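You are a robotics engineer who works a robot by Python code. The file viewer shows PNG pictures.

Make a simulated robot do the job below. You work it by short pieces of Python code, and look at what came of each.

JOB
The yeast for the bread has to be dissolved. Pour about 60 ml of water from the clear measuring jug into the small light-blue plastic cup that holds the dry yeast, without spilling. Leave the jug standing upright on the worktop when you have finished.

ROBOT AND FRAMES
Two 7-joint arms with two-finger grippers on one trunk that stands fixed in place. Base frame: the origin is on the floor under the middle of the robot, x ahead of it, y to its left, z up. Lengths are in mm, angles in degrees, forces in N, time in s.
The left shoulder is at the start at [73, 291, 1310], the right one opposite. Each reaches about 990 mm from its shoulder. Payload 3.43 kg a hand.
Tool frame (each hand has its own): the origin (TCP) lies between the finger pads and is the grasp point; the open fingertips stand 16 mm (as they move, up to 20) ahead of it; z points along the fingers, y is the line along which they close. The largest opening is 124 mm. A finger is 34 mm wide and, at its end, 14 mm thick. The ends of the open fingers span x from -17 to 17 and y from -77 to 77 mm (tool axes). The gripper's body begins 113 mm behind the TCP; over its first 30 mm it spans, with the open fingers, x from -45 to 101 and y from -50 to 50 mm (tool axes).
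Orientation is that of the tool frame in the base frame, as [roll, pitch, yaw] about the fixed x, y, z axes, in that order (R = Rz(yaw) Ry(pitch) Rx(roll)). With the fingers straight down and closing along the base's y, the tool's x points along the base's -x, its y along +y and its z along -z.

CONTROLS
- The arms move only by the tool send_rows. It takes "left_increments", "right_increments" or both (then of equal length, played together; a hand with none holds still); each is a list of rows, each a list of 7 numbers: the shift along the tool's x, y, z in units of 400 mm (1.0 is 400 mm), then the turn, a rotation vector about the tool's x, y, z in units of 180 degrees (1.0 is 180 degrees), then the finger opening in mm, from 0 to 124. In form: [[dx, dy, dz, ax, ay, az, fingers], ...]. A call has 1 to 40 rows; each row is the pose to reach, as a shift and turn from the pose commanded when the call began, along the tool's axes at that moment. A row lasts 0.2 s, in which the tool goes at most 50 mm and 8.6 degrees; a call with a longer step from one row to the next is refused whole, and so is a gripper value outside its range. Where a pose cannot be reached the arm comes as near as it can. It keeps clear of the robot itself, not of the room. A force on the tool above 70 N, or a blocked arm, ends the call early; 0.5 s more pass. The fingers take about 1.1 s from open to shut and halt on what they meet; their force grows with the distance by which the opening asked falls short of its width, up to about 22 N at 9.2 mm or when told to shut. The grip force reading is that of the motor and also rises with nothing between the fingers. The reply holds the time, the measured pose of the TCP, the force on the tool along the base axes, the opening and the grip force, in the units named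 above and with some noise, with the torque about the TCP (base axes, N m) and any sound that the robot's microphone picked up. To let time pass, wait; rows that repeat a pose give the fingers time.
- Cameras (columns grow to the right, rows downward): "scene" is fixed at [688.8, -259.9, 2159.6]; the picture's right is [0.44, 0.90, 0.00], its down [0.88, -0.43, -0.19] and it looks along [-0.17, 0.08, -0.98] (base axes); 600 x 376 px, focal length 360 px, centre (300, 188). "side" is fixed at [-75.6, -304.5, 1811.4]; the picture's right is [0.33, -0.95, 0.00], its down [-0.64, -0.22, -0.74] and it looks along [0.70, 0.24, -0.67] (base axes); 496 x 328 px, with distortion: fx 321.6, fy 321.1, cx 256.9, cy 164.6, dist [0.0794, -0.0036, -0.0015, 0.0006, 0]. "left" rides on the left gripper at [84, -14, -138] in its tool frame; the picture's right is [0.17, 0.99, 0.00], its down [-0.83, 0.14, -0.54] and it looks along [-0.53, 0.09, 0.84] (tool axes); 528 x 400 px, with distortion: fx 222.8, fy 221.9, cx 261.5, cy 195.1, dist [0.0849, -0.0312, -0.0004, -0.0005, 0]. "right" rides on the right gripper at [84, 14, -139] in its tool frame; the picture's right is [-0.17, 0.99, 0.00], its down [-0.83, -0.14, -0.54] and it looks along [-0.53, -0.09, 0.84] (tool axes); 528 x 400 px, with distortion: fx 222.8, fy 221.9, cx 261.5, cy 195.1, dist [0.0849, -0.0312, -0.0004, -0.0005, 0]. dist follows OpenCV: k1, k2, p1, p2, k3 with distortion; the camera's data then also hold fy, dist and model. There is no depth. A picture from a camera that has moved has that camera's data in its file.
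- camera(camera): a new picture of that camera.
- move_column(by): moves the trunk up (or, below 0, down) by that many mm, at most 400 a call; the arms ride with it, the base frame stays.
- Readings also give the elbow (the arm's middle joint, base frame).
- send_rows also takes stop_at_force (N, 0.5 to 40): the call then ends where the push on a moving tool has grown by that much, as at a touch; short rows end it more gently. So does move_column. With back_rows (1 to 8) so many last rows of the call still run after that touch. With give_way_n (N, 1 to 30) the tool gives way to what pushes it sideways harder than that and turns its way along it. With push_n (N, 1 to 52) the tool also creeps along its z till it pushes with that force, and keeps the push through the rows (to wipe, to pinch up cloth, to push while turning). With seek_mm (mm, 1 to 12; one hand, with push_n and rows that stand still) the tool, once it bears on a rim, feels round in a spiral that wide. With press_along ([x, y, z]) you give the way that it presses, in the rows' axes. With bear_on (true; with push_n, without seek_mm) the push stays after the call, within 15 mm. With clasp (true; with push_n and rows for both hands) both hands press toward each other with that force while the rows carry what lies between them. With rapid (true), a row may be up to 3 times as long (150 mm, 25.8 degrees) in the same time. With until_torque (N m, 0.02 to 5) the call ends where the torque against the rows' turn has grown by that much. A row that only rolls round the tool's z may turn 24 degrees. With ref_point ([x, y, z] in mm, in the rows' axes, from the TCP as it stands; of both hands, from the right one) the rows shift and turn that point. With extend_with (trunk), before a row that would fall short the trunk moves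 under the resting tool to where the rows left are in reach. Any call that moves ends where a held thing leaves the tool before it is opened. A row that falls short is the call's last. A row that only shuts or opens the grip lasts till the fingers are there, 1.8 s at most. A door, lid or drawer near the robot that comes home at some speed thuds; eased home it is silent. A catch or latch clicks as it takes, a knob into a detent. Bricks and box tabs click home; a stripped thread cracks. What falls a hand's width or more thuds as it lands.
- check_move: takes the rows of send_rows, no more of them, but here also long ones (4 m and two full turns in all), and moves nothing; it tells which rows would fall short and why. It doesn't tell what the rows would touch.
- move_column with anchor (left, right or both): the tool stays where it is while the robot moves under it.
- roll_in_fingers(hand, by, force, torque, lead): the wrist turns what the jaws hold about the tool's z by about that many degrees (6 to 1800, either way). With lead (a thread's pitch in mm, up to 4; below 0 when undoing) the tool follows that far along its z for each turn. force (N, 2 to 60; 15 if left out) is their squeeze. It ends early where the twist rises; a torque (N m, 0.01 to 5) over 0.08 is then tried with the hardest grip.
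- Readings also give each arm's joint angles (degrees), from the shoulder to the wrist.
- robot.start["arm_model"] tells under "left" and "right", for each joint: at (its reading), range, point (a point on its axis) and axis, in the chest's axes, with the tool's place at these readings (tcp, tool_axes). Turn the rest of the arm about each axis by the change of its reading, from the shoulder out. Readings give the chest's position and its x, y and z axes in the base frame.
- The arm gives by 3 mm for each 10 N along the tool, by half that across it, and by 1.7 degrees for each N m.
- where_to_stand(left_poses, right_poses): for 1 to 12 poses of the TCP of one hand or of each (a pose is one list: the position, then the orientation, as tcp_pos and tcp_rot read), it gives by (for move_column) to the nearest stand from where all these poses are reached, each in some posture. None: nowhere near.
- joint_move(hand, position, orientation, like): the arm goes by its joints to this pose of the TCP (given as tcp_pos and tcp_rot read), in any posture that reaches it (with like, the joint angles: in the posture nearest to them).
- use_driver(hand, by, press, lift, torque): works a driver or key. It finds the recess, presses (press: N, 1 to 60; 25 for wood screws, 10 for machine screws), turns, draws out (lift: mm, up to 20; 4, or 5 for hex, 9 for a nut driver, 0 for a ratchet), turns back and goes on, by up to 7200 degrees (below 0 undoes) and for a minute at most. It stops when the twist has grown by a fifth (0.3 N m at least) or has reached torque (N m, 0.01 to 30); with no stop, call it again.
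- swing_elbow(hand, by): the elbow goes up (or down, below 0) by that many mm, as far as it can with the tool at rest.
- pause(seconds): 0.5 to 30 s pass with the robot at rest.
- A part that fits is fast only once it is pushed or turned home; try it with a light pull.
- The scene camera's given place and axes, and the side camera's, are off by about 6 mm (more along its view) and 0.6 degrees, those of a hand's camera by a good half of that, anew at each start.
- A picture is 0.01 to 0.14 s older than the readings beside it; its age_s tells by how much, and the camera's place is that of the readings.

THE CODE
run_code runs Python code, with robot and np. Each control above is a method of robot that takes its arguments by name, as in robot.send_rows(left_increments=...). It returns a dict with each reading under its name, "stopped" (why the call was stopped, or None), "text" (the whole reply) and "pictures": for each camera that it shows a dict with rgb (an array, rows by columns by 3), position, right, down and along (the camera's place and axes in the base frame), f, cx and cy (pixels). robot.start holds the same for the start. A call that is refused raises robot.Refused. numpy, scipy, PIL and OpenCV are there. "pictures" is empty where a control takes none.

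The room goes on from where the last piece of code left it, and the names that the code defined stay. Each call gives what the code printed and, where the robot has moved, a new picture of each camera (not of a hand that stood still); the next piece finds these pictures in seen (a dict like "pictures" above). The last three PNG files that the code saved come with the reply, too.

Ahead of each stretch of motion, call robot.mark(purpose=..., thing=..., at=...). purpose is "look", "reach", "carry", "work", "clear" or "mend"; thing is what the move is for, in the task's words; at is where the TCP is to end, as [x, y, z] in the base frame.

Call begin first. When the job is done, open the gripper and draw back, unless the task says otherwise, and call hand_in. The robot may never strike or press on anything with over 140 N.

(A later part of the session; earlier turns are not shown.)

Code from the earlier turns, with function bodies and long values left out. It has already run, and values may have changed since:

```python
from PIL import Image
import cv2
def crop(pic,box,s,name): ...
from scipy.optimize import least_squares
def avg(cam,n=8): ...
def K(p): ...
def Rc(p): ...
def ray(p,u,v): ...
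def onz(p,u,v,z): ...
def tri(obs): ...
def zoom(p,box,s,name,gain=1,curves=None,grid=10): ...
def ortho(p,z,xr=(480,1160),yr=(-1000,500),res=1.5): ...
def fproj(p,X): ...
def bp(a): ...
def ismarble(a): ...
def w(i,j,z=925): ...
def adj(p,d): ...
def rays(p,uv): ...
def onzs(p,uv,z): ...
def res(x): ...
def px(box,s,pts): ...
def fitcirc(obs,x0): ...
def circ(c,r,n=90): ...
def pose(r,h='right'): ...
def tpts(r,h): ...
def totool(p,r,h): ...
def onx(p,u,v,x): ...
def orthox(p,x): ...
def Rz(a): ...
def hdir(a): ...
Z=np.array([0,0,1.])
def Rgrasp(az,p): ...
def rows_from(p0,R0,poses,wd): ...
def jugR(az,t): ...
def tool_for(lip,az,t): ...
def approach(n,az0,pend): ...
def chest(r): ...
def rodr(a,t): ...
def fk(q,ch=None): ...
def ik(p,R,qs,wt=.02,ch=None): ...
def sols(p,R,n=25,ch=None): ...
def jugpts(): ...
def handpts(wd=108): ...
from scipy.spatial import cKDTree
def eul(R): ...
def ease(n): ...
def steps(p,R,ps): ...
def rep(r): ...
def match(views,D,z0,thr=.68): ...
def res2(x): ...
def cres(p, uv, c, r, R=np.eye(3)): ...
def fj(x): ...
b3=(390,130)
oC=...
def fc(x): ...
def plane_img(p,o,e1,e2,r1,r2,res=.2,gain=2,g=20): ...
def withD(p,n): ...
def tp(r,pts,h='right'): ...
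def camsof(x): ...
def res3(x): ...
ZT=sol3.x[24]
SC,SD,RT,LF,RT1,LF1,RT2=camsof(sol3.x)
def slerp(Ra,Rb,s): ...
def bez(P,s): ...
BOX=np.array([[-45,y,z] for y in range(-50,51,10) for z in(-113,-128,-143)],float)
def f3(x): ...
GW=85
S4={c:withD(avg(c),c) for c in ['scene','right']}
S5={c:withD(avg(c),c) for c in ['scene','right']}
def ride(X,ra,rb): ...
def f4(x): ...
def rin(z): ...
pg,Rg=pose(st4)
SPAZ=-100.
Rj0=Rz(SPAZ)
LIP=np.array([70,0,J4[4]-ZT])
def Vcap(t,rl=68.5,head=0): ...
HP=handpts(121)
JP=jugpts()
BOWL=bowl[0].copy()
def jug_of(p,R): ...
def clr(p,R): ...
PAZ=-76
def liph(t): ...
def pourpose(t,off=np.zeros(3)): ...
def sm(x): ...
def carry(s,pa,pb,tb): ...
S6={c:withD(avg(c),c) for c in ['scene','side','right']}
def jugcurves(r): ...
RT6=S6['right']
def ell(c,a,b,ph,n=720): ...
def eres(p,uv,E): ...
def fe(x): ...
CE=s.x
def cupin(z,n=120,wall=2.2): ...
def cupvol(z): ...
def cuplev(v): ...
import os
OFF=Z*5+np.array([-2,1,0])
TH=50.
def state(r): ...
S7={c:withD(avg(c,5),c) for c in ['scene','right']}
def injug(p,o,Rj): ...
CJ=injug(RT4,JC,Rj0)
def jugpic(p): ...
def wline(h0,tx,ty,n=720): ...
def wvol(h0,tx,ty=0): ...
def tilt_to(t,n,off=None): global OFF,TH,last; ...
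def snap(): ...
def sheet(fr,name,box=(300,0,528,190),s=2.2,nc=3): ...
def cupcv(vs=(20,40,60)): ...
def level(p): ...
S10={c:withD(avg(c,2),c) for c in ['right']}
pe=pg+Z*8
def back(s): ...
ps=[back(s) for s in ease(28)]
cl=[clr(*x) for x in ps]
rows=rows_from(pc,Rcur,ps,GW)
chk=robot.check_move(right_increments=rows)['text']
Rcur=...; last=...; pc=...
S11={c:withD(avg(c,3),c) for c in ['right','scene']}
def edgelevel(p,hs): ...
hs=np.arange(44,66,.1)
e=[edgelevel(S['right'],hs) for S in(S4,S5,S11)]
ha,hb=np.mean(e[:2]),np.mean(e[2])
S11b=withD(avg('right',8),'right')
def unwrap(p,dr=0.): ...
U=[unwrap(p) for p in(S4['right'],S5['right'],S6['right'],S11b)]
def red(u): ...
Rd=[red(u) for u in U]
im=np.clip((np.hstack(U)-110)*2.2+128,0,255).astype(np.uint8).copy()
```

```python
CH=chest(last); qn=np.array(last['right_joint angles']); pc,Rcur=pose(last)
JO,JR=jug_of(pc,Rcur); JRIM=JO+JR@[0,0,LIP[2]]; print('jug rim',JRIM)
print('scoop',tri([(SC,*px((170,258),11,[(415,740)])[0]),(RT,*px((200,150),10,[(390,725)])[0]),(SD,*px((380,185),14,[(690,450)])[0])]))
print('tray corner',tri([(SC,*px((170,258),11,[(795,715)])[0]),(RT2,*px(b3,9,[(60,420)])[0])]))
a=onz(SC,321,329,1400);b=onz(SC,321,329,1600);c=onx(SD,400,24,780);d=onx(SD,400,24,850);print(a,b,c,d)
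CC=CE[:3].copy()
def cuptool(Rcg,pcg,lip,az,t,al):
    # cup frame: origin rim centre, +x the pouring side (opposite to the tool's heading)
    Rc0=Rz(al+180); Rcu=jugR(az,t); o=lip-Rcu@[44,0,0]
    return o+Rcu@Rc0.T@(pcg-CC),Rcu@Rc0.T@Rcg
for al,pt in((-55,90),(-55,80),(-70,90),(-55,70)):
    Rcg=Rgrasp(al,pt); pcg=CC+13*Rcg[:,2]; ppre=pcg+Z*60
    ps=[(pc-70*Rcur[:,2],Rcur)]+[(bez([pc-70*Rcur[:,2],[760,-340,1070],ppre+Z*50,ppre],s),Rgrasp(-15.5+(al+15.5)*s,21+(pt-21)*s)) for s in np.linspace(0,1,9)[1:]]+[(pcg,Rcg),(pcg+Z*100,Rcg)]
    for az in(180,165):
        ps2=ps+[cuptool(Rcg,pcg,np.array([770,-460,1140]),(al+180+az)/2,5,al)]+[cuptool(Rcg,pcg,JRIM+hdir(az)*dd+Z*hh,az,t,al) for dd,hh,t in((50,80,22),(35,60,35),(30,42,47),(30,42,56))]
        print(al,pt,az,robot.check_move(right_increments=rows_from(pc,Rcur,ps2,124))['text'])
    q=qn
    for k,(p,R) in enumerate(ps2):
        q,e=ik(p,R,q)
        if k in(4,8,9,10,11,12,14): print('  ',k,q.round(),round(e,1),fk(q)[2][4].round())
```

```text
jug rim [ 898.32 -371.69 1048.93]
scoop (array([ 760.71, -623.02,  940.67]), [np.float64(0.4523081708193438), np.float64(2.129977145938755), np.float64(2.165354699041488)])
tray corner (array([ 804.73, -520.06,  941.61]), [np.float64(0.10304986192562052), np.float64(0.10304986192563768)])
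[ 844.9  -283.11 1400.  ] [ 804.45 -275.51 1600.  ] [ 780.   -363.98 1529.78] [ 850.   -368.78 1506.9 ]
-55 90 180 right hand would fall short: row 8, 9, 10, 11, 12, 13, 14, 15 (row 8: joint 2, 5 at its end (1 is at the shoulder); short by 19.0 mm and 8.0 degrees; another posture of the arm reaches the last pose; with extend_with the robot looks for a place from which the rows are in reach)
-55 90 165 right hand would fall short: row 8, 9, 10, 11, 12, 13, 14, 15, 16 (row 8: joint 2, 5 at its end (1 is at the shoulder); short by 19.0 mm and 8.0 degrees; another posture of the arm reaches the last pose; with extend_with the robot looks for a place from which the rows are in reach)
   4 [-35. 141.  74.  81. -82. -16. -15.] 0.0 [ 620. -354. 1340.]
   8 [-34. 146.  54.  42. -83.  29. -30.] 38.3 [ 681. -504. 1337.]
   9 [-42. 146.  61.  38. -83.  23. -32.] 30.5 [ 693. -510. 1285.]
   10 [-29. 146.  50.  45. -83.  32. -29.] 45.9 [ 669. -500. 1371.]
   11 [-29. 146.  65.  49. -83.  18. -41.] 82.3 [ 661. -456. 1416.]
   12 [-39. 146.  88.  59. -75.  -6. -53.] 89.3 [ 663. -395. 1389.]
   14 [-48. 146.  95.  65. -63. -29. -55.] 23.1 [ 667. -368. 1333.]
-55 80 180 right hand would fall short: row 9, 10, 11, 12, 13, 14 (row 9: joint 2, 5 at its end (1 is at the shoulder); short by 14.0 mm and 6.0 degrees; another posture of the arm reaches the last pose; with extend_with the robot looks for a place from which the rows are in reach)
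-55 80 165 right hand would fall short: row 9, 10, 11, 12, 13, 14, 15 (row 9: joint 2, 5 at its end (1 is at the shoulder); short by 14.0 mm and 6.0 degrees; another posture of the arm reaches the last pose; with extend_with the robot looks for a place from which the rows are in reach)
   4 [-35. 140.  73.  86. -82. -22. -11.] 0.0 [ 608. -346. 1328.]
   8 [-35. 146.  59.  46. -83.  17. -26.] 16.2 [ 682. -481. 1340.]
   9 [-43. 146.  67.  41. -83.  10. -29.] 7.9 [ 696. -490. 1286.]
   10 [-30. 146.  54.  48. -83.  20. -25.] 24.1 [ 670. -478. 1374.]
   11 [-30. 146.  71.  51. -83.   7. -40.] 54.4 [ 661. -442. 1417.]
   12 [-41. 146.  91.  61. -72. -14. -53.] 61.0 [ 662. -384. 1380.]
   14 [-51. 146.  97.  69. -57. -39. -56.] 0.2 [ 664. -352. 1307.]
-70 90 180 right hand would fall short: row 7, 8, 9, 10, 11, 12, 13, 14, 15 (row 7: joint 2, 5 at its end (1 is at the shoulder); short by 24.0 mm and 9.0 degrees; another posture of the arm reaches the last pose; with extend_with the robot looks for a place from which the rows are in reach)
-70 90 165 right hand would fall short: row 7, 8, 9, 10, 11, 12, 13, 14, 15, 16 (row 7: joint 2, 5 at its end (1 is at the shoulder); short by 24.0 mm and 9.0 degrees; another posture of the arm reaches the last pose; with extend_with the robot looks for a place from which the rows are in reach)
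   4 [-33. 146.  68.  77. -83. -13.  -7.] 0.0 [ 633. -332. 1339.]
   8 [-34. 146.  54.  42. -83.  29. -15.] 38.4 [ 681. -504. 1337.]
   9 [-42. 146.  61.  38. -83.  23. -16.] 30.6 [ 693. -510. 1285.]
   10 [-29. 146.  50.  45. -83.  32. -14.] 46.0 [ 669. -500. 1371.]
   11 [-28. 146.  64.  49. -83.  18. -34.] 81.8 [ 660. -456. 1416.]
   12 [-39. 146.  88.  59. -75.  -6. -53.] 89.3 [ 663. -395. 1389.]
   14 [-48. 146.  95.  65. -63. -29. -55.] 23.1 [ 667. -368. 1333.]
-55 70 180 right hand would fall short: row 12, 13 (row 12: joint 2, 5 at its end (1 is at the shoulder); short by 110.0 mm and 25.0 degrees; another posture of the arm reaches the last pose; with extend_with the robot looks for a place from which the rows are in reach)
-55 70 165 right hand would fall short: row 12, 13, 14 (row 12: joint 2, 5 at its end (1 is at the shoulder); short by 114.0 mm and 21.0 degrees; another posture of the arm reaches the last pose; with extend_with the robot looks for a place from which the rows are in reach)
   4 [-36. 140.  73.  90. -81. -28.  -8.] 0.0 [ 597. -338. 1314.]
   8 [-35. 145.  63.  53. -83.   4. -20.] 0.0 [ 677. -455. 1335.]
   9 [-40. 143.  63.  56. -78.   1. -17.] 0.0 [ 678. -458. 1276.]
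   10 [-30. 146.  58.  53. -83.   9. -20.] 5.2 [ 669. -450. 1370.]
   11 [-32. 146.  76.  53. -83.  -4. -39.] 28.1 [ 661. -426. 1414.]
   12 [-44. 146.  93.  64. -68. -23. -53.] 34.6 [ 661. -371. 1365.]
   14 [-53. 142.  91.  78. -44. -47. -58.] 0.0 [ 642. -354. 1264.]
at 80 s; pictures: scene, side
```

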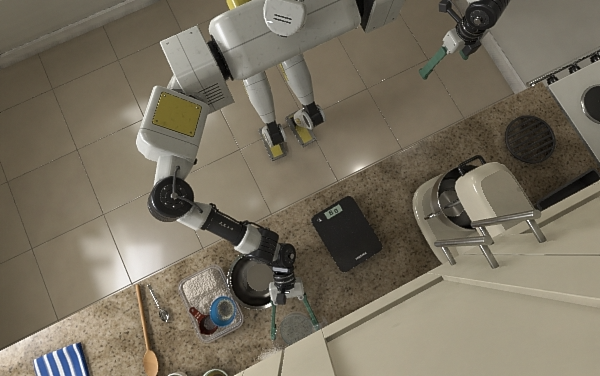

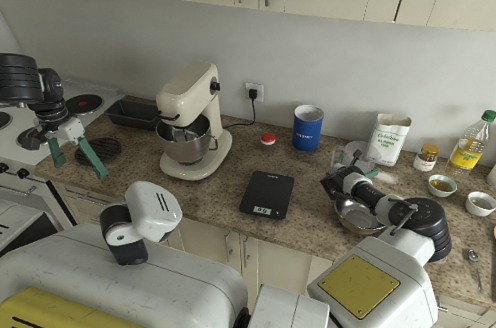

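```python
sc_rim=onzs(SC,px((170,258),11,[(320,740),(335,825),(420,843),(505,795),(400,632),(310,690),(210,580),(250,540),(350,615),(280,660),(300,580)]),953)
tr=onzs(SC,px((170,258),11,[(555,105),(680,380),(800,640),(795,715),(600,840),(430,930),(355,915),(100,340),(130,245),(460,80)]),942)
def dens(P,closed=True):
    Q=np.vstack([P,P[:1]]) if closed else P; return np.vstack([a+(b-a)*np.linspace(0,1,30)[:,None] for a,b in zip(Q,Q[1:])])
TB=cKDTree(np.vstack([circ(BOWL[:3]+Z*2,96,300),circ(BOWL[:3]+Z*2,87,300)])); TT=cKDTree(np.vstack([dens(sc_rim),dens(tr)])); TJ=cKDTree(JO+JP@JR.T)
CP=np.vstack([circ([0,0,-s_],45-21*s_/72,60) for s_ in np.linspace(0,74,12)])
for al,pt in((-55,55),(-45,55),(-40,60),(-50,50)):
    Rcg=Rgrasp(al,pt); pcg=CC+7*Rcg[:,2]; ppre=pcg-45*Rcg[:,2]+Z*20
    H=pcg+np.vstack([handpts(106),BOX])@Rcg.T
    print(al,pt,'clear bowl',TB.query(H)[0].min().round(),'tray',TT.query(H)[0].min().round())
    ps=[(pc-70*Rcur[:,2],Rcur)]+[(bez([pc-70*Rcur[:,2],[740,-335,1060],ppre+Z*40-30*hdir(al),ppre],s),Rgrasp(-15.5+(al+15.5)*s,21+(pt-21)*s)) for s in np.linspace(0,1,9)[1:]]+[(pcg,Rcg),(pcg+Z*100,Rcg)]
    for az in(180,160):
        ps2=ps+[cuptool(Rcg,pcg,np.array([770,-460,1140]),(al+180+az)/2,5,al)]+[cuptool(Rcg,pcg,JRIM+hdir(az)*dd+Z*hh,az,t,al) for dd,hh,t in((50,80,22),(35,60,35),(30,42,47),(30,42,56))]
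        print('  ',az,robot.check_move(right_increments=rows_from(pc,Rcur,ps2,124))['text'])
        q=qn
        for k,(p,R) in enumerate(ps2):
            q,e=ik(p,R,q)
            if k in(9,11,12,14,15): print('     ',k,q.round(),round(e,1),fk(q)[2][4].round())
```

```text
-55 55 clear bowl 13.0 tray 13.0
   180 every row is in reach
      9 [-38. 140.  60.  74. -76. -16.  -3.] 0.0 [ 646. -414. 1254.]
      11 [-25. 144.  62.  70. -70.  -7. -31.] 0.0 [ 632. -393. 1393.]
      12 [-30. 142.  61.  77. -39. -13. -51.] 0.0 [ 630. -386. 1327.]
      14 [-39. 136.  53.  87.   2. -37. -65.] 0.0 [ 602. -416. 1185.]
      15 [-42. 136.  48.  87.  21. -42. -74.] 0.0 [ 595. -423. 1137.]
   160 right hand would fall short: row 13 (row 13: joint 2 at its end (1 is at the shoulder); short by 67.0 mm and 11.0 degrees; another posture of the arm reaches the last pose; with extend_with the robot looks for a place from which the rows are in reach)
      9 [-38. 140.  60.  74. -76. -16.  -3.] 0.0 [ 646. -414. 1254.]
      11 [-32. 146.  74.  63. -81. -17. -27.] 0.0 [ 651. -381. 1398.]
      12 [-49. 146.  98.  72. -64. -43. -48.] 11.0 [ 651. -339. 1332.]
      14 [-48. 143.  71.  84. -23. -61. -54.] 0.0 [ 627. -333. 1202.]
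      15 [-43. 146.  54.  86.  -7. -67. -54.] 0.0 [ 619. -333. 1166.]
-45 55 clear bowl 5.0 tray 11.0
   180 every row is in reach
      9 [-41. 134.  69.  78. -75. -21. -15.] 0.0 [ 624. -442. 1256.]
      11 [-29. 140.  72.  70. -72. -11. -40.] 0.0 [ 627. -411. 1394.]
      12 [-35. 140.  71.  76. -43. -16. -56.] 0.0 [ 632. -390. 1328.]
      14 [-45. 134.  62.  87.   0. -37. -71.] 0.0 [ 602. -417. 1181.]
      15 [-48. 134.  58.  87.  20. -41. -81.] 0.0 [ 594. -423. 1131.]
   160 right hand would fall short: row 13 (row 13: joint 2 at its end (1 is at the shoulder); short by 25.0 mm and 3.0 degrees; another posture of the arm reaches the last pose; with extend_with the robot looks for a place from which the rows are in reach)
      9 [-41. 134.  69.  78. -75. -21. -15.] 0.0 [ 624. -442. 1256.]
      11 [-30. 144.  71.  67. -77. -14. -30.] 0.0 [ 641. -389. 1397.]
      12 [-49. 146.  98.  72. -64. -43. -48.] 11.0 [ 651. -339. 1332.]
      14 [-48. 143.  71.  84. -23. -61. -54.] 0.0 [ 627. -333. 1202.]
      15 [-43. 146.  54.  86.  -7. -67. -54.] 0.0 [ 619. -333. 1166.]
-40 60 clear bowl 2.0 tray 13.0
   180 every row is in reach
      9 [-41. 133.  70.  75. -74. -15. -24.] 0.0 [ 626. -463. 1266.]
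      11 [-30. 143.  72.  63. -74.  -5. -46.] 0.0 [ 642. -418. 1407.]
      12 [-35. 143.  73.  71. -49. -11. -57.] 0.0 [ 645. -385. 1347.]
      14 [-44. 133.  67.  87. -10. -35. -68.] 0.0 [ 606. -414. 1208.]
      15 [-47. 132.  62.  89.   8. -39. -77.] 0.0 [ 594. -421. 1160.]
   160 right hand would fall short: row 13, 14 (row 13: joint 2, 5 at its end (1 is at the shoulder); short by 92.0 mm and 13.0 degrees; another posture of the arm reaches the last pose; with extend_with the robot looks for a place from which the rows are in reach)
      9 [-41. 133.  70.  75. -74. -15. -24.] 0.0 [ 626. -463. 1266.]
      11 [-31. 146.  72.  60. -78.  -8. -37.] 0.0 [ 654. -400. 1409.]
      12 [-47. 146.  96.  70. -67. -37. -47.] 20.9 [ 653. -347. 1346.]
      14 [-49. 143.  77.  82. -34. -58. -51.] 0.0 [ 632. -331. 1228.]
      15 [-45. 144.  63.  86. -17. -64. -53.] 0.0 [ 621. -331. 1190.]
-50 50 clear bowl 8.0 tray 13.0
   180 every row is in reach
      9 [-39. 137.  62.  80. -75. -24.  -5.] 0.0 [ 626. -415. 1243.]
      11 [-27. 139.  66.  77. -68. -16. -33.] 0.0 [ 615. -400. 1380.]
      12 [-33. 139.  64.  81. -35. -20. -54.] 0.0 [ 620. -393. 1307.]
      14 [-43. 135.  54.  87.  12. -40. -72.] 0.0 [ 600. -420. 1154.]
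      15 [-47. 137.  49.  85.  31. -43. -81.] 0.0 [ 597. -425. 1105.]
   160 every row is in reach
      9 [-39. 137.  62.  80. -75. -24.  -5.] 0.0 [ 626. -415. 1243.]
      11 [-28. 144.  66.  72. -74. -18. -23.] 0.0 [ 632. -374. 1382.]
      12 [-51. 146.  99.  74. -61. -49. -50.] 1.5 [ 649. -332. 1316.]
      14 [-46. 144.  62.  85. -12. -64. -56.] 0.0 [ 624. -335. 1177.]
      15 [-46. 146.  51.  84.  14. -70. -69.] 0.0 [ 618. -344. 1126.]
at 91 s; pictures: scene, side
```

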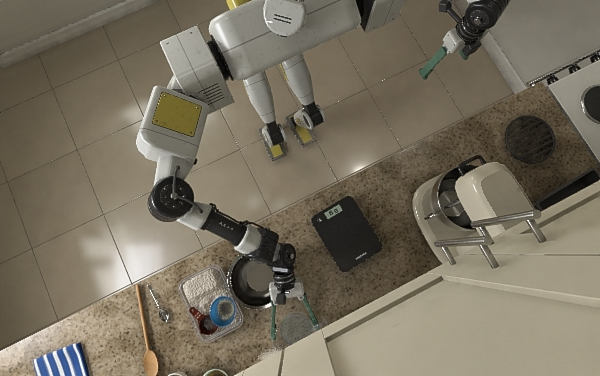

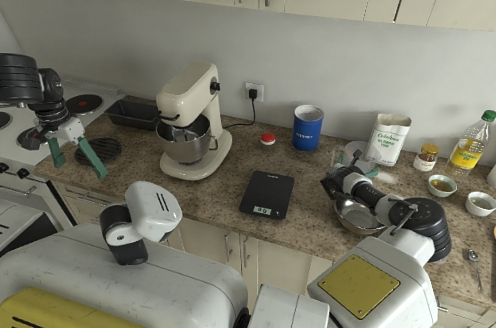

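```python
AL,PTC=-57,52
Rcg=Rgrasp(AL,PTC); pcg=CC+7*Rcg[:,2]; ppre=pcg-40*Rcg[:,2]+Z*20
pb=pc-60*Rcur[:,2]
ps1=[(pc,Rcur)]+[(pc+(pb-pc)*s,Rcur) for s in(.06,.2,.42,.7,1)]
n=16; ss=ease(n)
ps2=[(bez([pb,pb-70*Rcur[:,2]+Z*20,ppre+Z*35-50*hdir(AL),ppre],s),slerp(Rcur,Rcg,sm(s))) for s in ss]; wd=124+(106-124)*ss
print(steps(pb,Rcur,ps2),[(round(TB.query(H)[0].min()),round(TJ.query(H)[0].min())) for p,R in ps2 for H in[p+np.vstack([HP,BOX])@R.T]])
chk=robot.check_move(right_increments=rows_from(pc,Rcur,ps1+ps2+[(pcg,Rcg)],124))['text'];print(chk)
ok=all(TB.query(H)[0].min()>15 and TJ.query(H)[0].min()>10 for p,R in ps2 for H in[p+np.vstack([HP,BOX])@R.T])
if chk.startswith('every') and ok:
    robot.mark(purpose='clear',thing='clear measuring jug',at=[round(float(v)) for v in pb])
    last=robot.send_rows(right_increments=rows_from(pc,Rcur,ps1,124)); rep(last)
    if last['stopped'] is None:
        robot.mark(purpose='mend',thing='small light-blue plastic cup',at=[round(float(v)) for v in ppre])
        last=robot.send_rows(right_increments=rows_from(pb,Rcur,ps2,wd)); rep(last); st12=last; print(ppre,eul(Rcg))
        S12={c:withD(avg(c,3),c) for c in ['right']}
        zoom(S12['right'],(140,60,400,300),4.5,'a.png',1.1,cupcv((60,)),grid=20)
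```

```text
(np.float64(21.25271087871371), np.float64(5.9024226581840935)) [(21, 21), (23, 24), (25, 26), (32, 27), (42, 27), (49, 28), (50, 28), (46, 31), (43, 40), (43, 52), (43, 68), (41, 82), (35, 93), (30, 99), (29, 102), (29, 103)]
every row is in reach
None {'time_s': 97.2, 'tcp_pos': [832.3, -355.8, 1016.6], 'tcp_rot': [-179.7, -69.4, -15.8], 'ft_force': [-0.3, -0.1, 0.2], 'wrist_torque': [-0.02, -0.03, 0.02], 'width': 124.2, 'gripper_force': 0.1, 'joint angles': [-43.8, 140.8, 60.3, 97.0, -36.6, -56.6, -33.3], 'elbow': [403.5, -514.2, 1270.1], "right joints allow a turn about the tool's z of": [230.0, -150.0], 'trunk travel left (down, up)': [-365.0, 226.0], 'chest position': [73.6, -0.3, 1221.5]}
None {'time_s': 101.2, 'tcp_pos': [728.4, -531.4, 1029.3], 'tcp_rot': [179.8, -37.9, -56.6], 'ft_force': [0.2, -0.5, 0.2], 'wrist_torque': [-0.02, 0.01, 0.02], 'width': 108.0, 'gripper_force': 0.0, 'joint angles': [-27.8, 144.5, 50.0, 80.6, -77.3, -10.6, 6.8], 'elbow': [387.7, -495.7, 1353.4], "right joints allow a turn about the tool's z of": [160.0, -180.0], 'trunk travel left (down, up)': [-365.0, 226.0], 'chest position': [73.4, -0.4, 1221.6]}
[ 728.38 -530.46 1029.49] [180.0, -37.99999999999999, -57.00000000000001]
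at 103 s; pictures: scene, right, side, a.png
```

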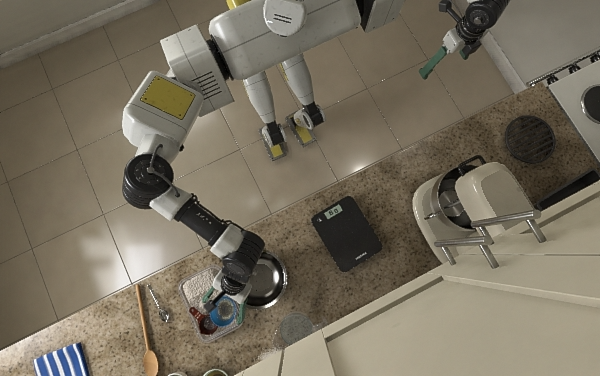

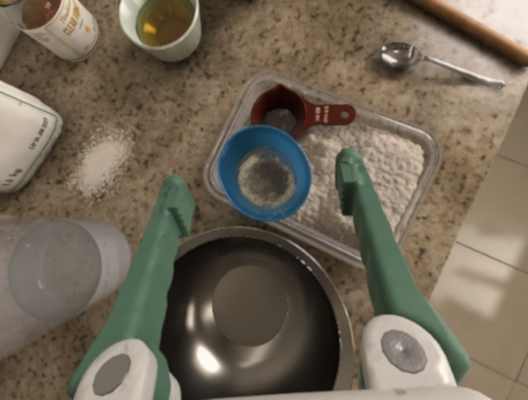

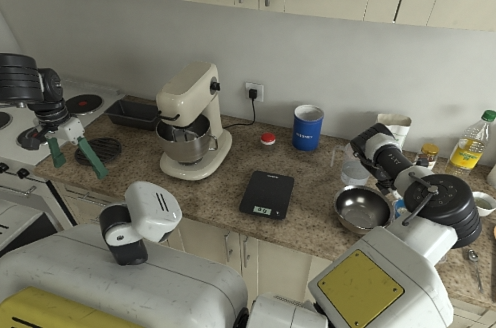

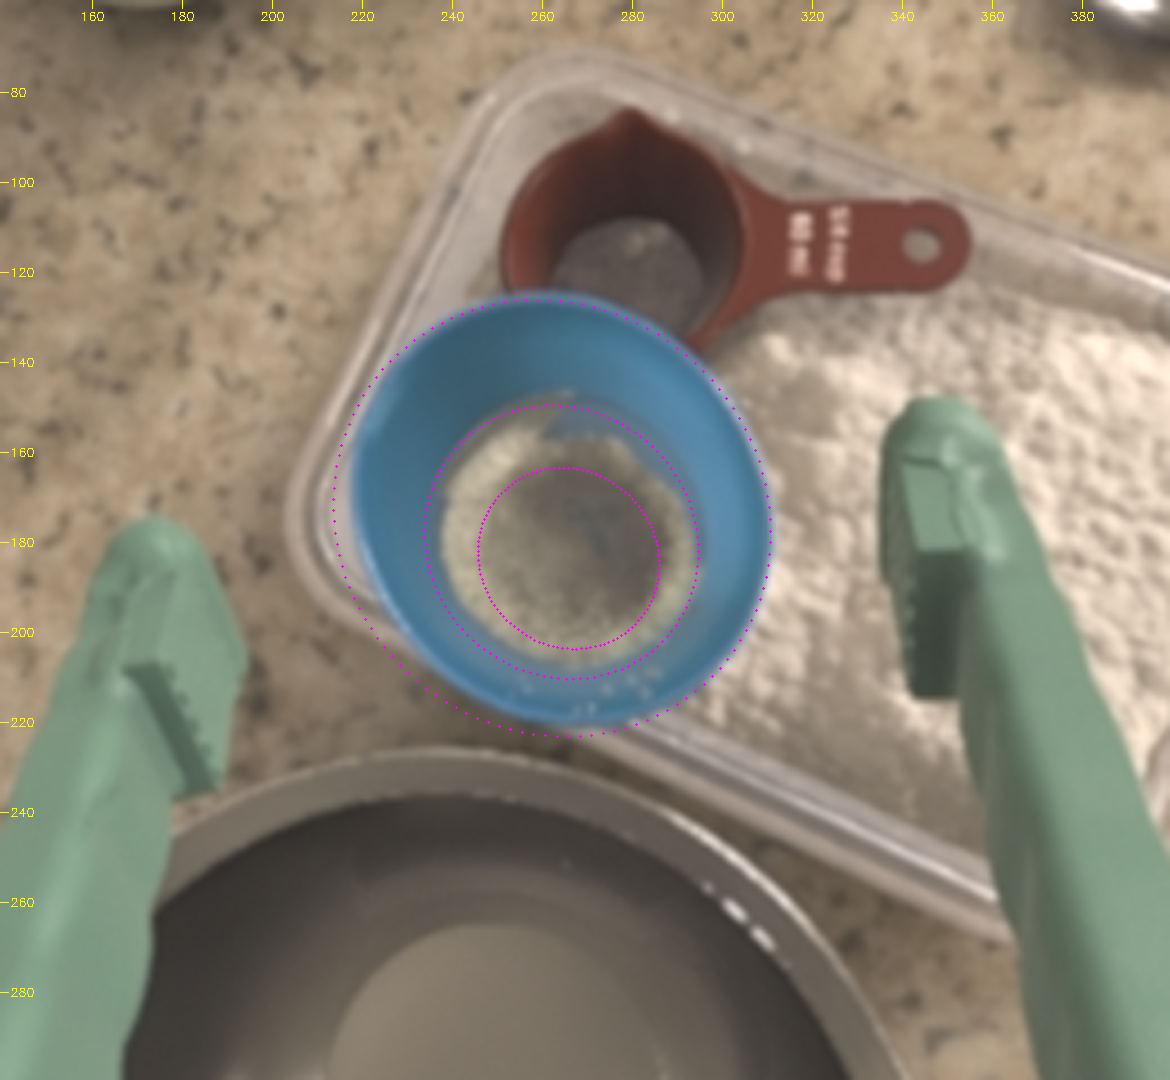

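```python
RT12=S12['right']; b12=(140,60)
rim12=px(b12,4.5,[(540,289),(450,312),(385,375),(351,470),(365,565),(420,650),(500,712),(580,729),(670,705),(745,635),(773,540),(755,440),(700,355),(625,303)])
def rimpts(p,E,span=7):
    uv=fproj(p,E); t=np.roll(uv,-1,0)-np.roll(uv,1,0); nrm=np.c_[t[:,1],-t[:,0]]; nrm/=np.linalg.norm(nrm,axis=1)[:,None]
    nrm*=np.sign(((uv-uv.mean(0))*nrm).sum(1))[:,None]; s_=np.arange(-span,span,.2)
    Q=(uv[:,None]+nrm[:,None]*s_[None,:,None]).astype(np.float32)
    c=cv2.remap(p.get('rgbf',p['rgb']).astype(np.float32),Q[...,0],Q[...,1],cv2.INTER_LINEAR); b=c[...,2]-c[...,0]
    g=(b[:,:-8]-b[:,8:])*((b[:,:-8]>0)&(b[:,8:]<12)); i=g.argmax(1)+4
    out=Q[np.arange(len(Q)),i]; ok=(g.max(1)>8)&(Q[...,0].max(1)<526)&(Q[...,1].min(1)>1)
    return out[ok].astype(float)
E0=ell(CE[:3],*CE[3:6],48)
vw=[(RT12,rimpts(RT12,E0)),(RT2,rimpts(RT2,E0)),(RT6,rimpts(RT6,E0)),(S7['right'],rimpts(S7['right'],E0)),(S10['right'],rimpts(S10['right'],E0))]
print([len(v[1]) for v in vw])
def fe2(x):
    g=globals(); E1=ell(x[:3],x[3],x[4],x[5]); off=x[6:].reshape(-1,3)
    return np.concatenate([eres(g[n],uv,E1) for n,uv in oC[:4]]+[eres(p,uv,E1+o)*.7 for (p,uv),o in zip(vw,off)]+[x[6:]*.4])
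s=least_squares(fe2,np.r_[CE[:6],np.zeros(3*len(vw))]);print(s.x[:6],s.x[6:].reshape(-1,3),np.abs(s.fun).mean()); CE2=s.x
zoom(RT12,(205,112,325,232),9,'a.png',1.5,[ell(CE2[:3]+CE2[6:9],*CE2[3:6],90)])
zoom(S10['right'],(360,40,528,230),6,'b.png',1.3,[ell(CE2[:3]+CE2[18:21],*CE2[3:6],90)])
```

```text
[48, 31, 35, 33, 38]
[ 741.42 -549.88  980.69   46.48   41.82  -27.2 ] [[-1.87 -0.76 -3.27]
 [ 0.16  0.62  0.41]
 [-0.39  3.47 -0.55]
 [-0.14  2.83  0.66]
 [-0.56  3.63 -0.2 ]] 0.3262843213697362
at 103 s; pictures: a.png, b.png
```

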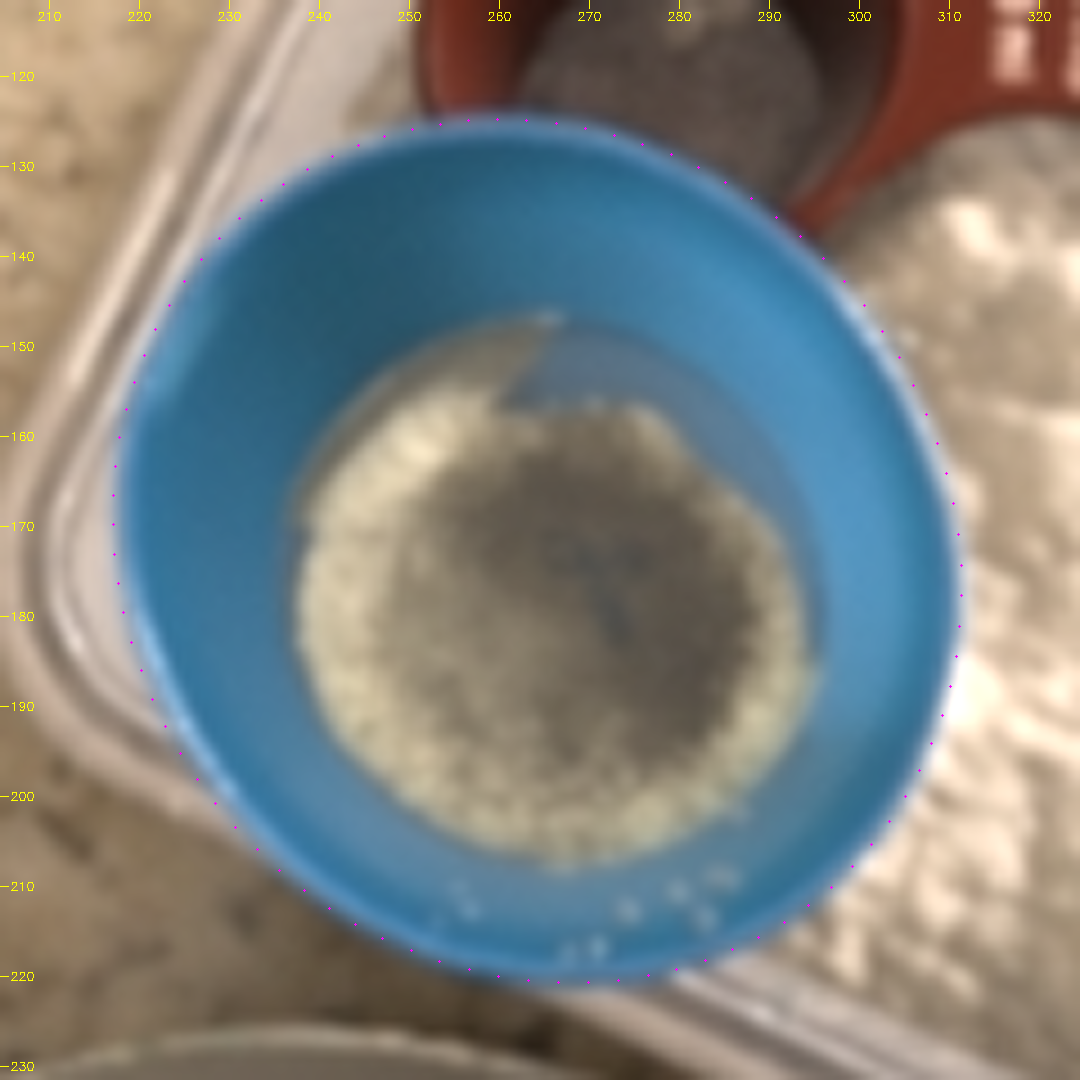

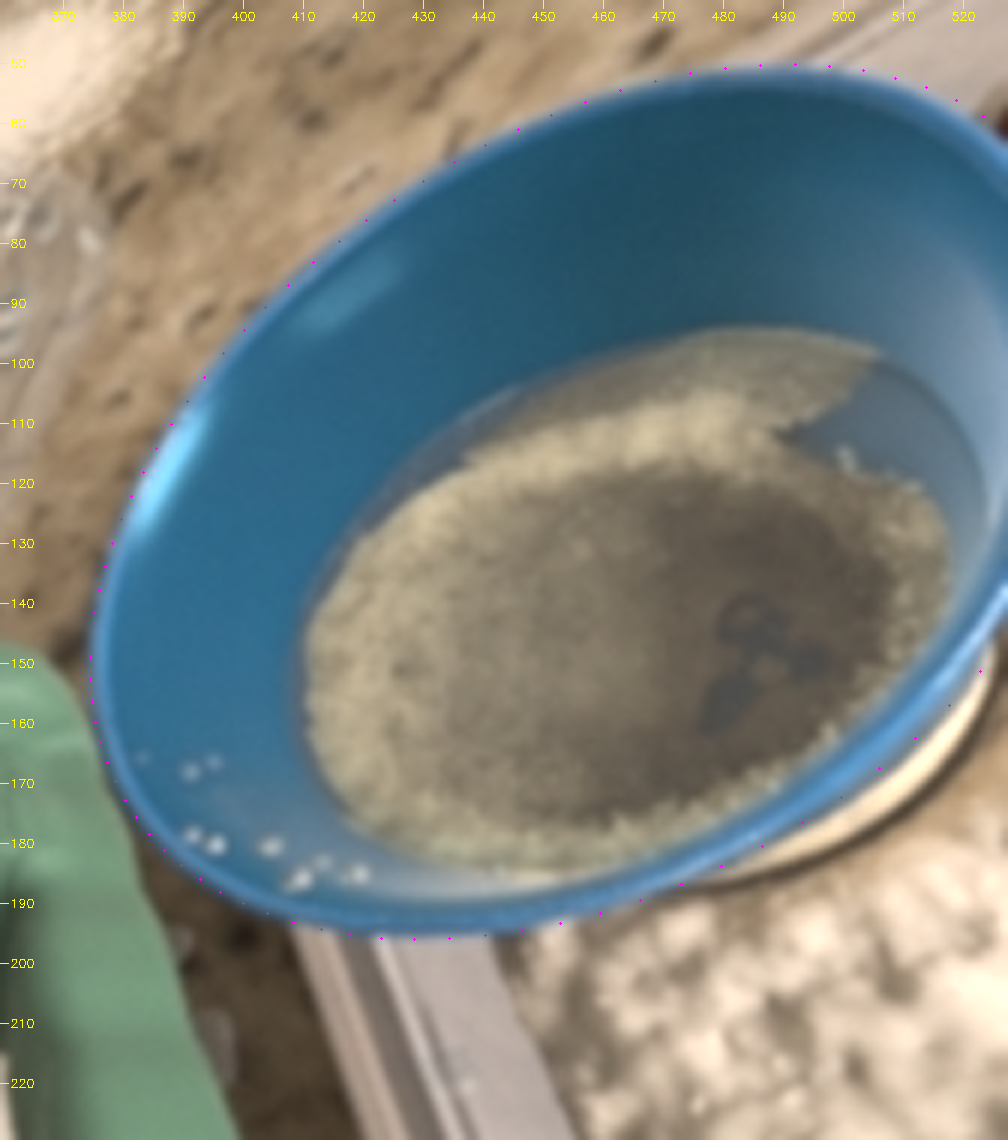

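```python
CC=np.array([740,-550.4,979.]); pcg=CC+7*Rcg[:,2]
H=pcg+np.vstack([handpts(108),BOX])@Rcg.T; print(TB.query(H)[0].min(),TT.query(H)[0].min())
pc,Rcur=pose(last)
ps=[(pc+(pcg-pc)*s,slerp(Rcur,Rcg,s)) for s in ease(8)]
robot.mark(purpose='mend',thing='small light-blue plastic cup',at=[round(float(v)) for v in pcg])
last=robot.send_rows(right_increments=rows_from(pc,Rcur,ps,102)); rep(last); print(pcg); st13=last
S13={c:withD(avg(c,3),c) for c in ['right']}
def fitcup(p,c0,ph0=None):
    ph0=CE2[5] if ph0 is None else ph0
    uv=rimpts(p,ell(c0,CE2[3],CE2[4],ph0,48))
    s=least_squares(lambda x:eres(p,uv,ell(x[:3],CE2[3],CE2[4],x[3])),[*c0,ph0],loss='soft_l1',f_scale=.5); return s.x,len(uv),np.abs(s.fun).mean()
f=fitcup(S13['right'],CC); p,R=pose(last); print(f,R.T@(f[0][:3]-p))
zoom(S13['right'],(140,60,400,300),4,'a.png',1.1,[ell(f[0][:3],*CE2[3:5],f[0][3],90)],grid=20)
```

```text
13.000334548334305 7.215247612303975
None {'time_s': 106.1, 'tcp_pos': [742.2, -553.9, 974.2], 'tcp_rot': [179.8, -37.9, -56.6], 'ft_force': [-1.0, -1.1, 0.0], 'wrist_torque': [-0.03, 0.0, 0.01], 'width': 102.4, 'gripper_force': 0.2, 'joint angles': [-33.3, 144.3, 47.3, 76.2, -70.5, -12.4, 4.7], 'elbow': [397.8, -495.0, 1324.5], "right joints allow a turn about the tool's z of": [170.0, -180.0], 'trunk travel left (down, up)': [-365.0, 226.0], 'chest position': [73.4, -0.4, 1221.6]}
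[ 742.35 -554.01  973.48]
(array([ 740.59, -548.84,  977.23,  -29.61]), 48, np.float64(0.4679843192938553)) [-2.17 -1.42 -5.53]
at 108 s; pictures: scene, right, side, a.png
```

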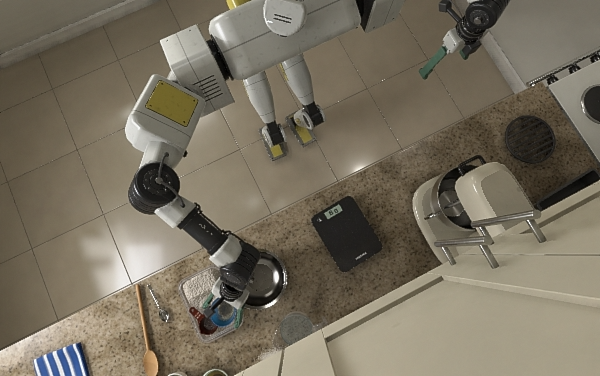

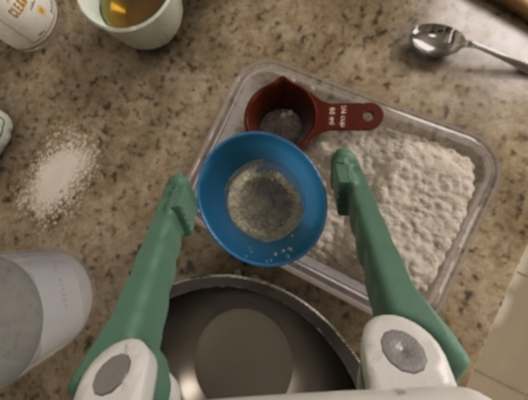

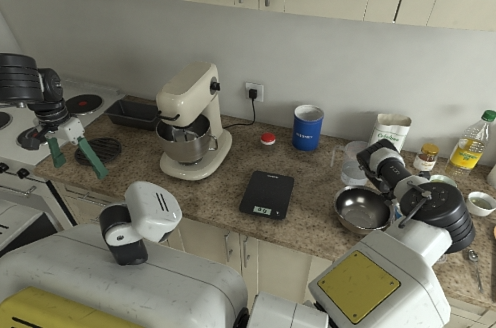

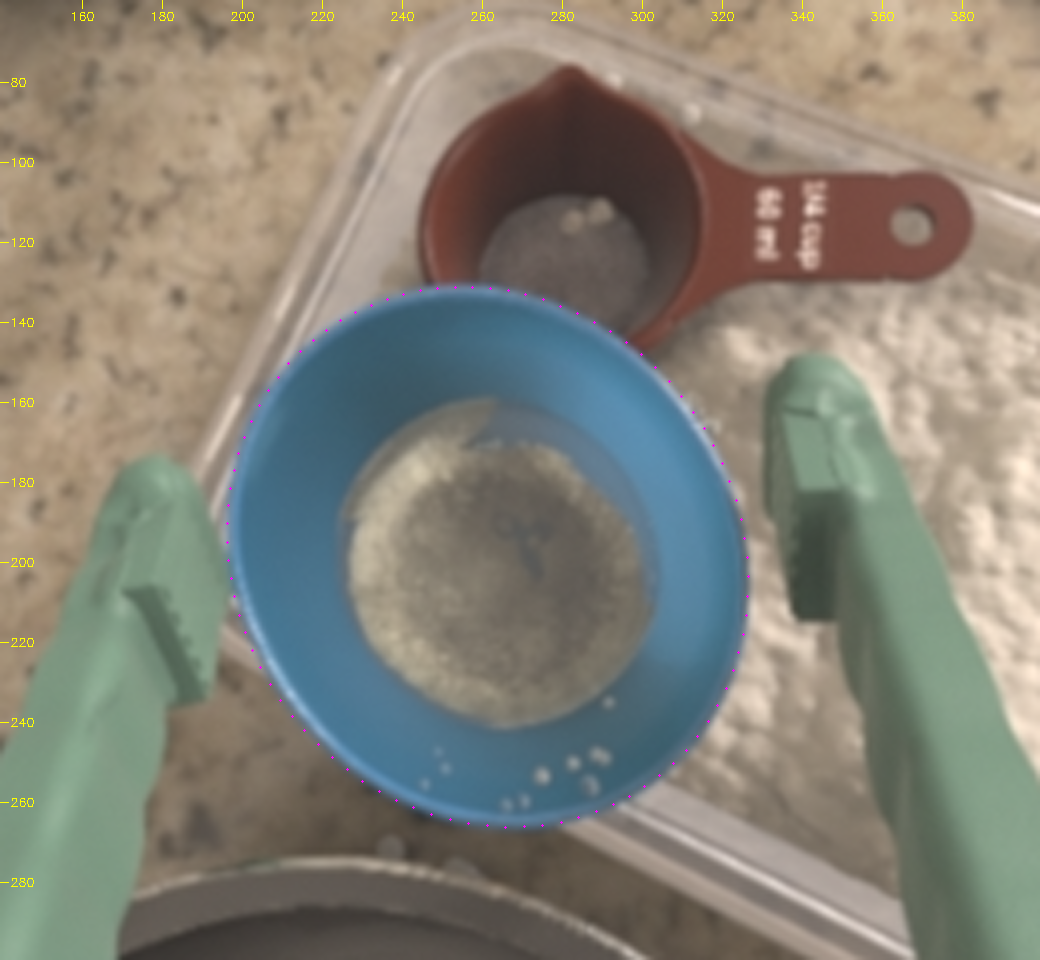

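```python
robot.mark(purpose='mend',thing='small light-blue plastic cup',at=[round(float(v)) for v in pcg])
CW=82
last=robot.send_rows(right_increments=[[0,-1/400,0,0,0,0,92],[0,-1/400,0,0,0,0,CW]]); rep(last); st14=last
S14={c:withD(avg(c,3),c) for c in ['right']}
f=fitcup(S14['right'],CC); p,R=pose(last); print(f,R.T@(f[0][:3]-p))
zoom(S14['right'],(140,60,400,300),4,'a.png',1.1,[ell(f[0][:3],*CE2[3:5],f[0][3],90)],grid=20)
```

```text
None {'time_s': 110.9, 'tcp_pos': [743.4, -553.8, 975.6], 'tcp_rot': [179.9, -37.8, -57.2], 'ft_force': [-0.2, -0.1, 0.8], 'wrist_torque': [-0.02, -0.01, -0.05], 'width': 84.9, 'gripper_force': 4.5, 'joint angles': [-33.5, 144.6, 47.3, 75.6, -70.6, -12.2, 5.0], 'elbow': [398.3, -496.3, 1322.2], "right joints allow a turn about the tool's z of": [170.0, -180.0], 'trunk travel left (down, up)': [-365.0, 226.0], 'chest position': [75.3, -0.1, 1221.8]}
(array([ 740.28, -549.72,  976.86,  -30.74]), 48, np.float64(0.5357495647341973)) [-3.27  0.42 -4.13]
at 113 s; pictures: scene, right, side, a.png
```

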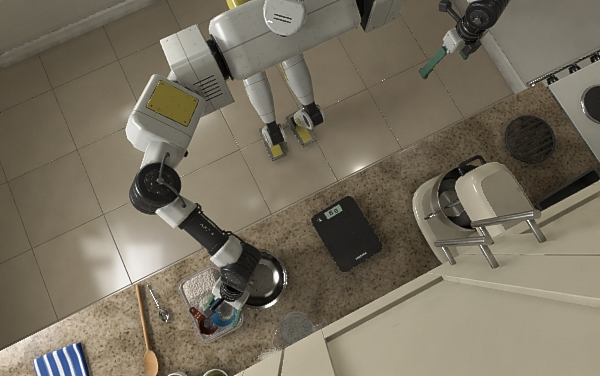

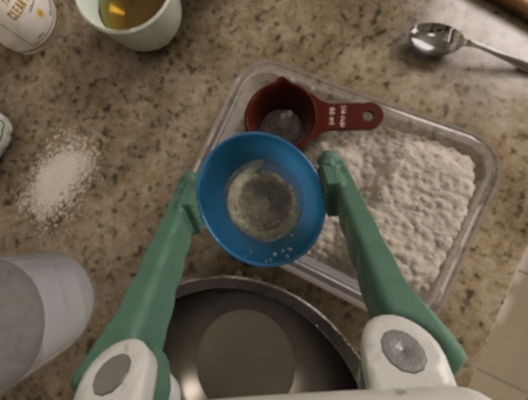

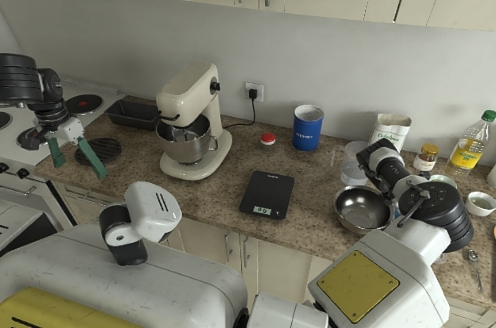

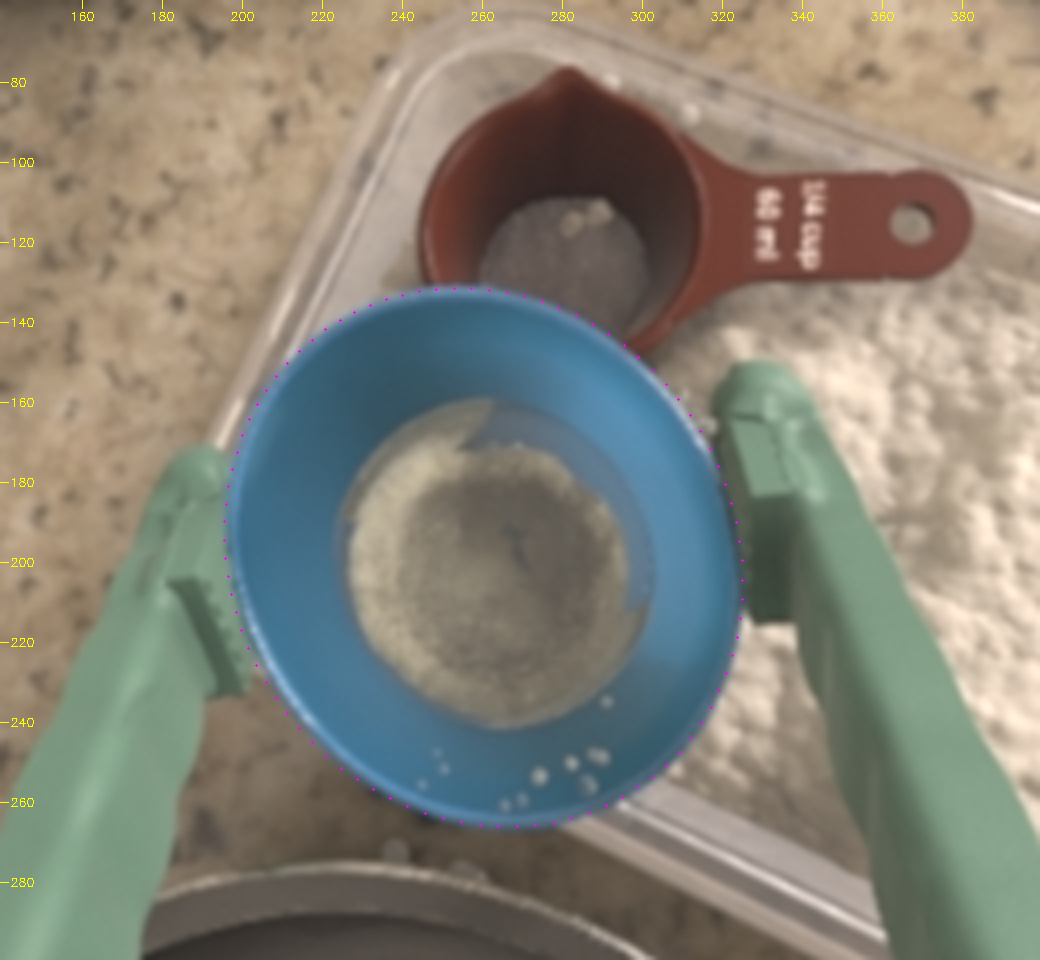

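```python
CW=77
pc,Rcur=pose(last); pcg,Rcg=pc,Rcur; CC=f[0][:3].copy(); PH=f[0][3]
ps=[(pc,Rcur)]+[(pc+Z*22*s,Rcur) for s in ease(6)]
robot.mark(purpose='mend',thing='small light-blue plastic cup',at=[round(float(v)) for v in ps[-1][0]])
last=robot.send_rows(right_increments=rows_from(pc,Rcur,ps,CW)); rep(last); st15=last
S15={c:withD(avg(c,3),c) for c in ['right']}
Rc0=Rz(AL+180); CCam=injug(S14['right'],CC,Rc0)   # hand camera in the cup's frame
def cuppic(p):
    q=dict(CCam); q['rgb']=p['rgb']; q['rgbf']=p.get('rgbf',p['rgb']); return q
PHC=PH-(AL+180)
print(fitcup(cuppic(S15['right']),np.zeros(3),PHC),PHC)
zoom(cuppic(S15['right']),(140,60,400,300),4,'a.png',1.1,[ell([0,0,0],*CE2[3:5],PHC,90)],grid=20)
```

```text
None {'time_s': 116.1, 'tcp_pos': [745.1, -554.7, 997.9], 'tcp_rot': [179.8, -38.0, -57.2], 'ft_force': [-0.5, -0.2, -0.4], 'wrist_torque': [0.0, -0.03, 0.02], 'width': 83.0, 'gripper_force': 11.8, 'joint angles': [-31.8, 144.4, 48.8, 75.3, -72.9, -11.6, 3.7], 'elbow': [394.4, -496.1, 1334.3], "right joints allow a turn about the tool's z of": [170.0, -170.0], 'trunk travel left (down, up)': [-365.0, 226.0], 'chest position': [74.2, -0.2, 1221.5]}
(array([  -0.15,   -0.12,   -0.82, -156.34]), 48, np.float64(0.7406226027874897)) -153.73866616624682
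at 117 s; pictures: scene, right, side, a.png
```

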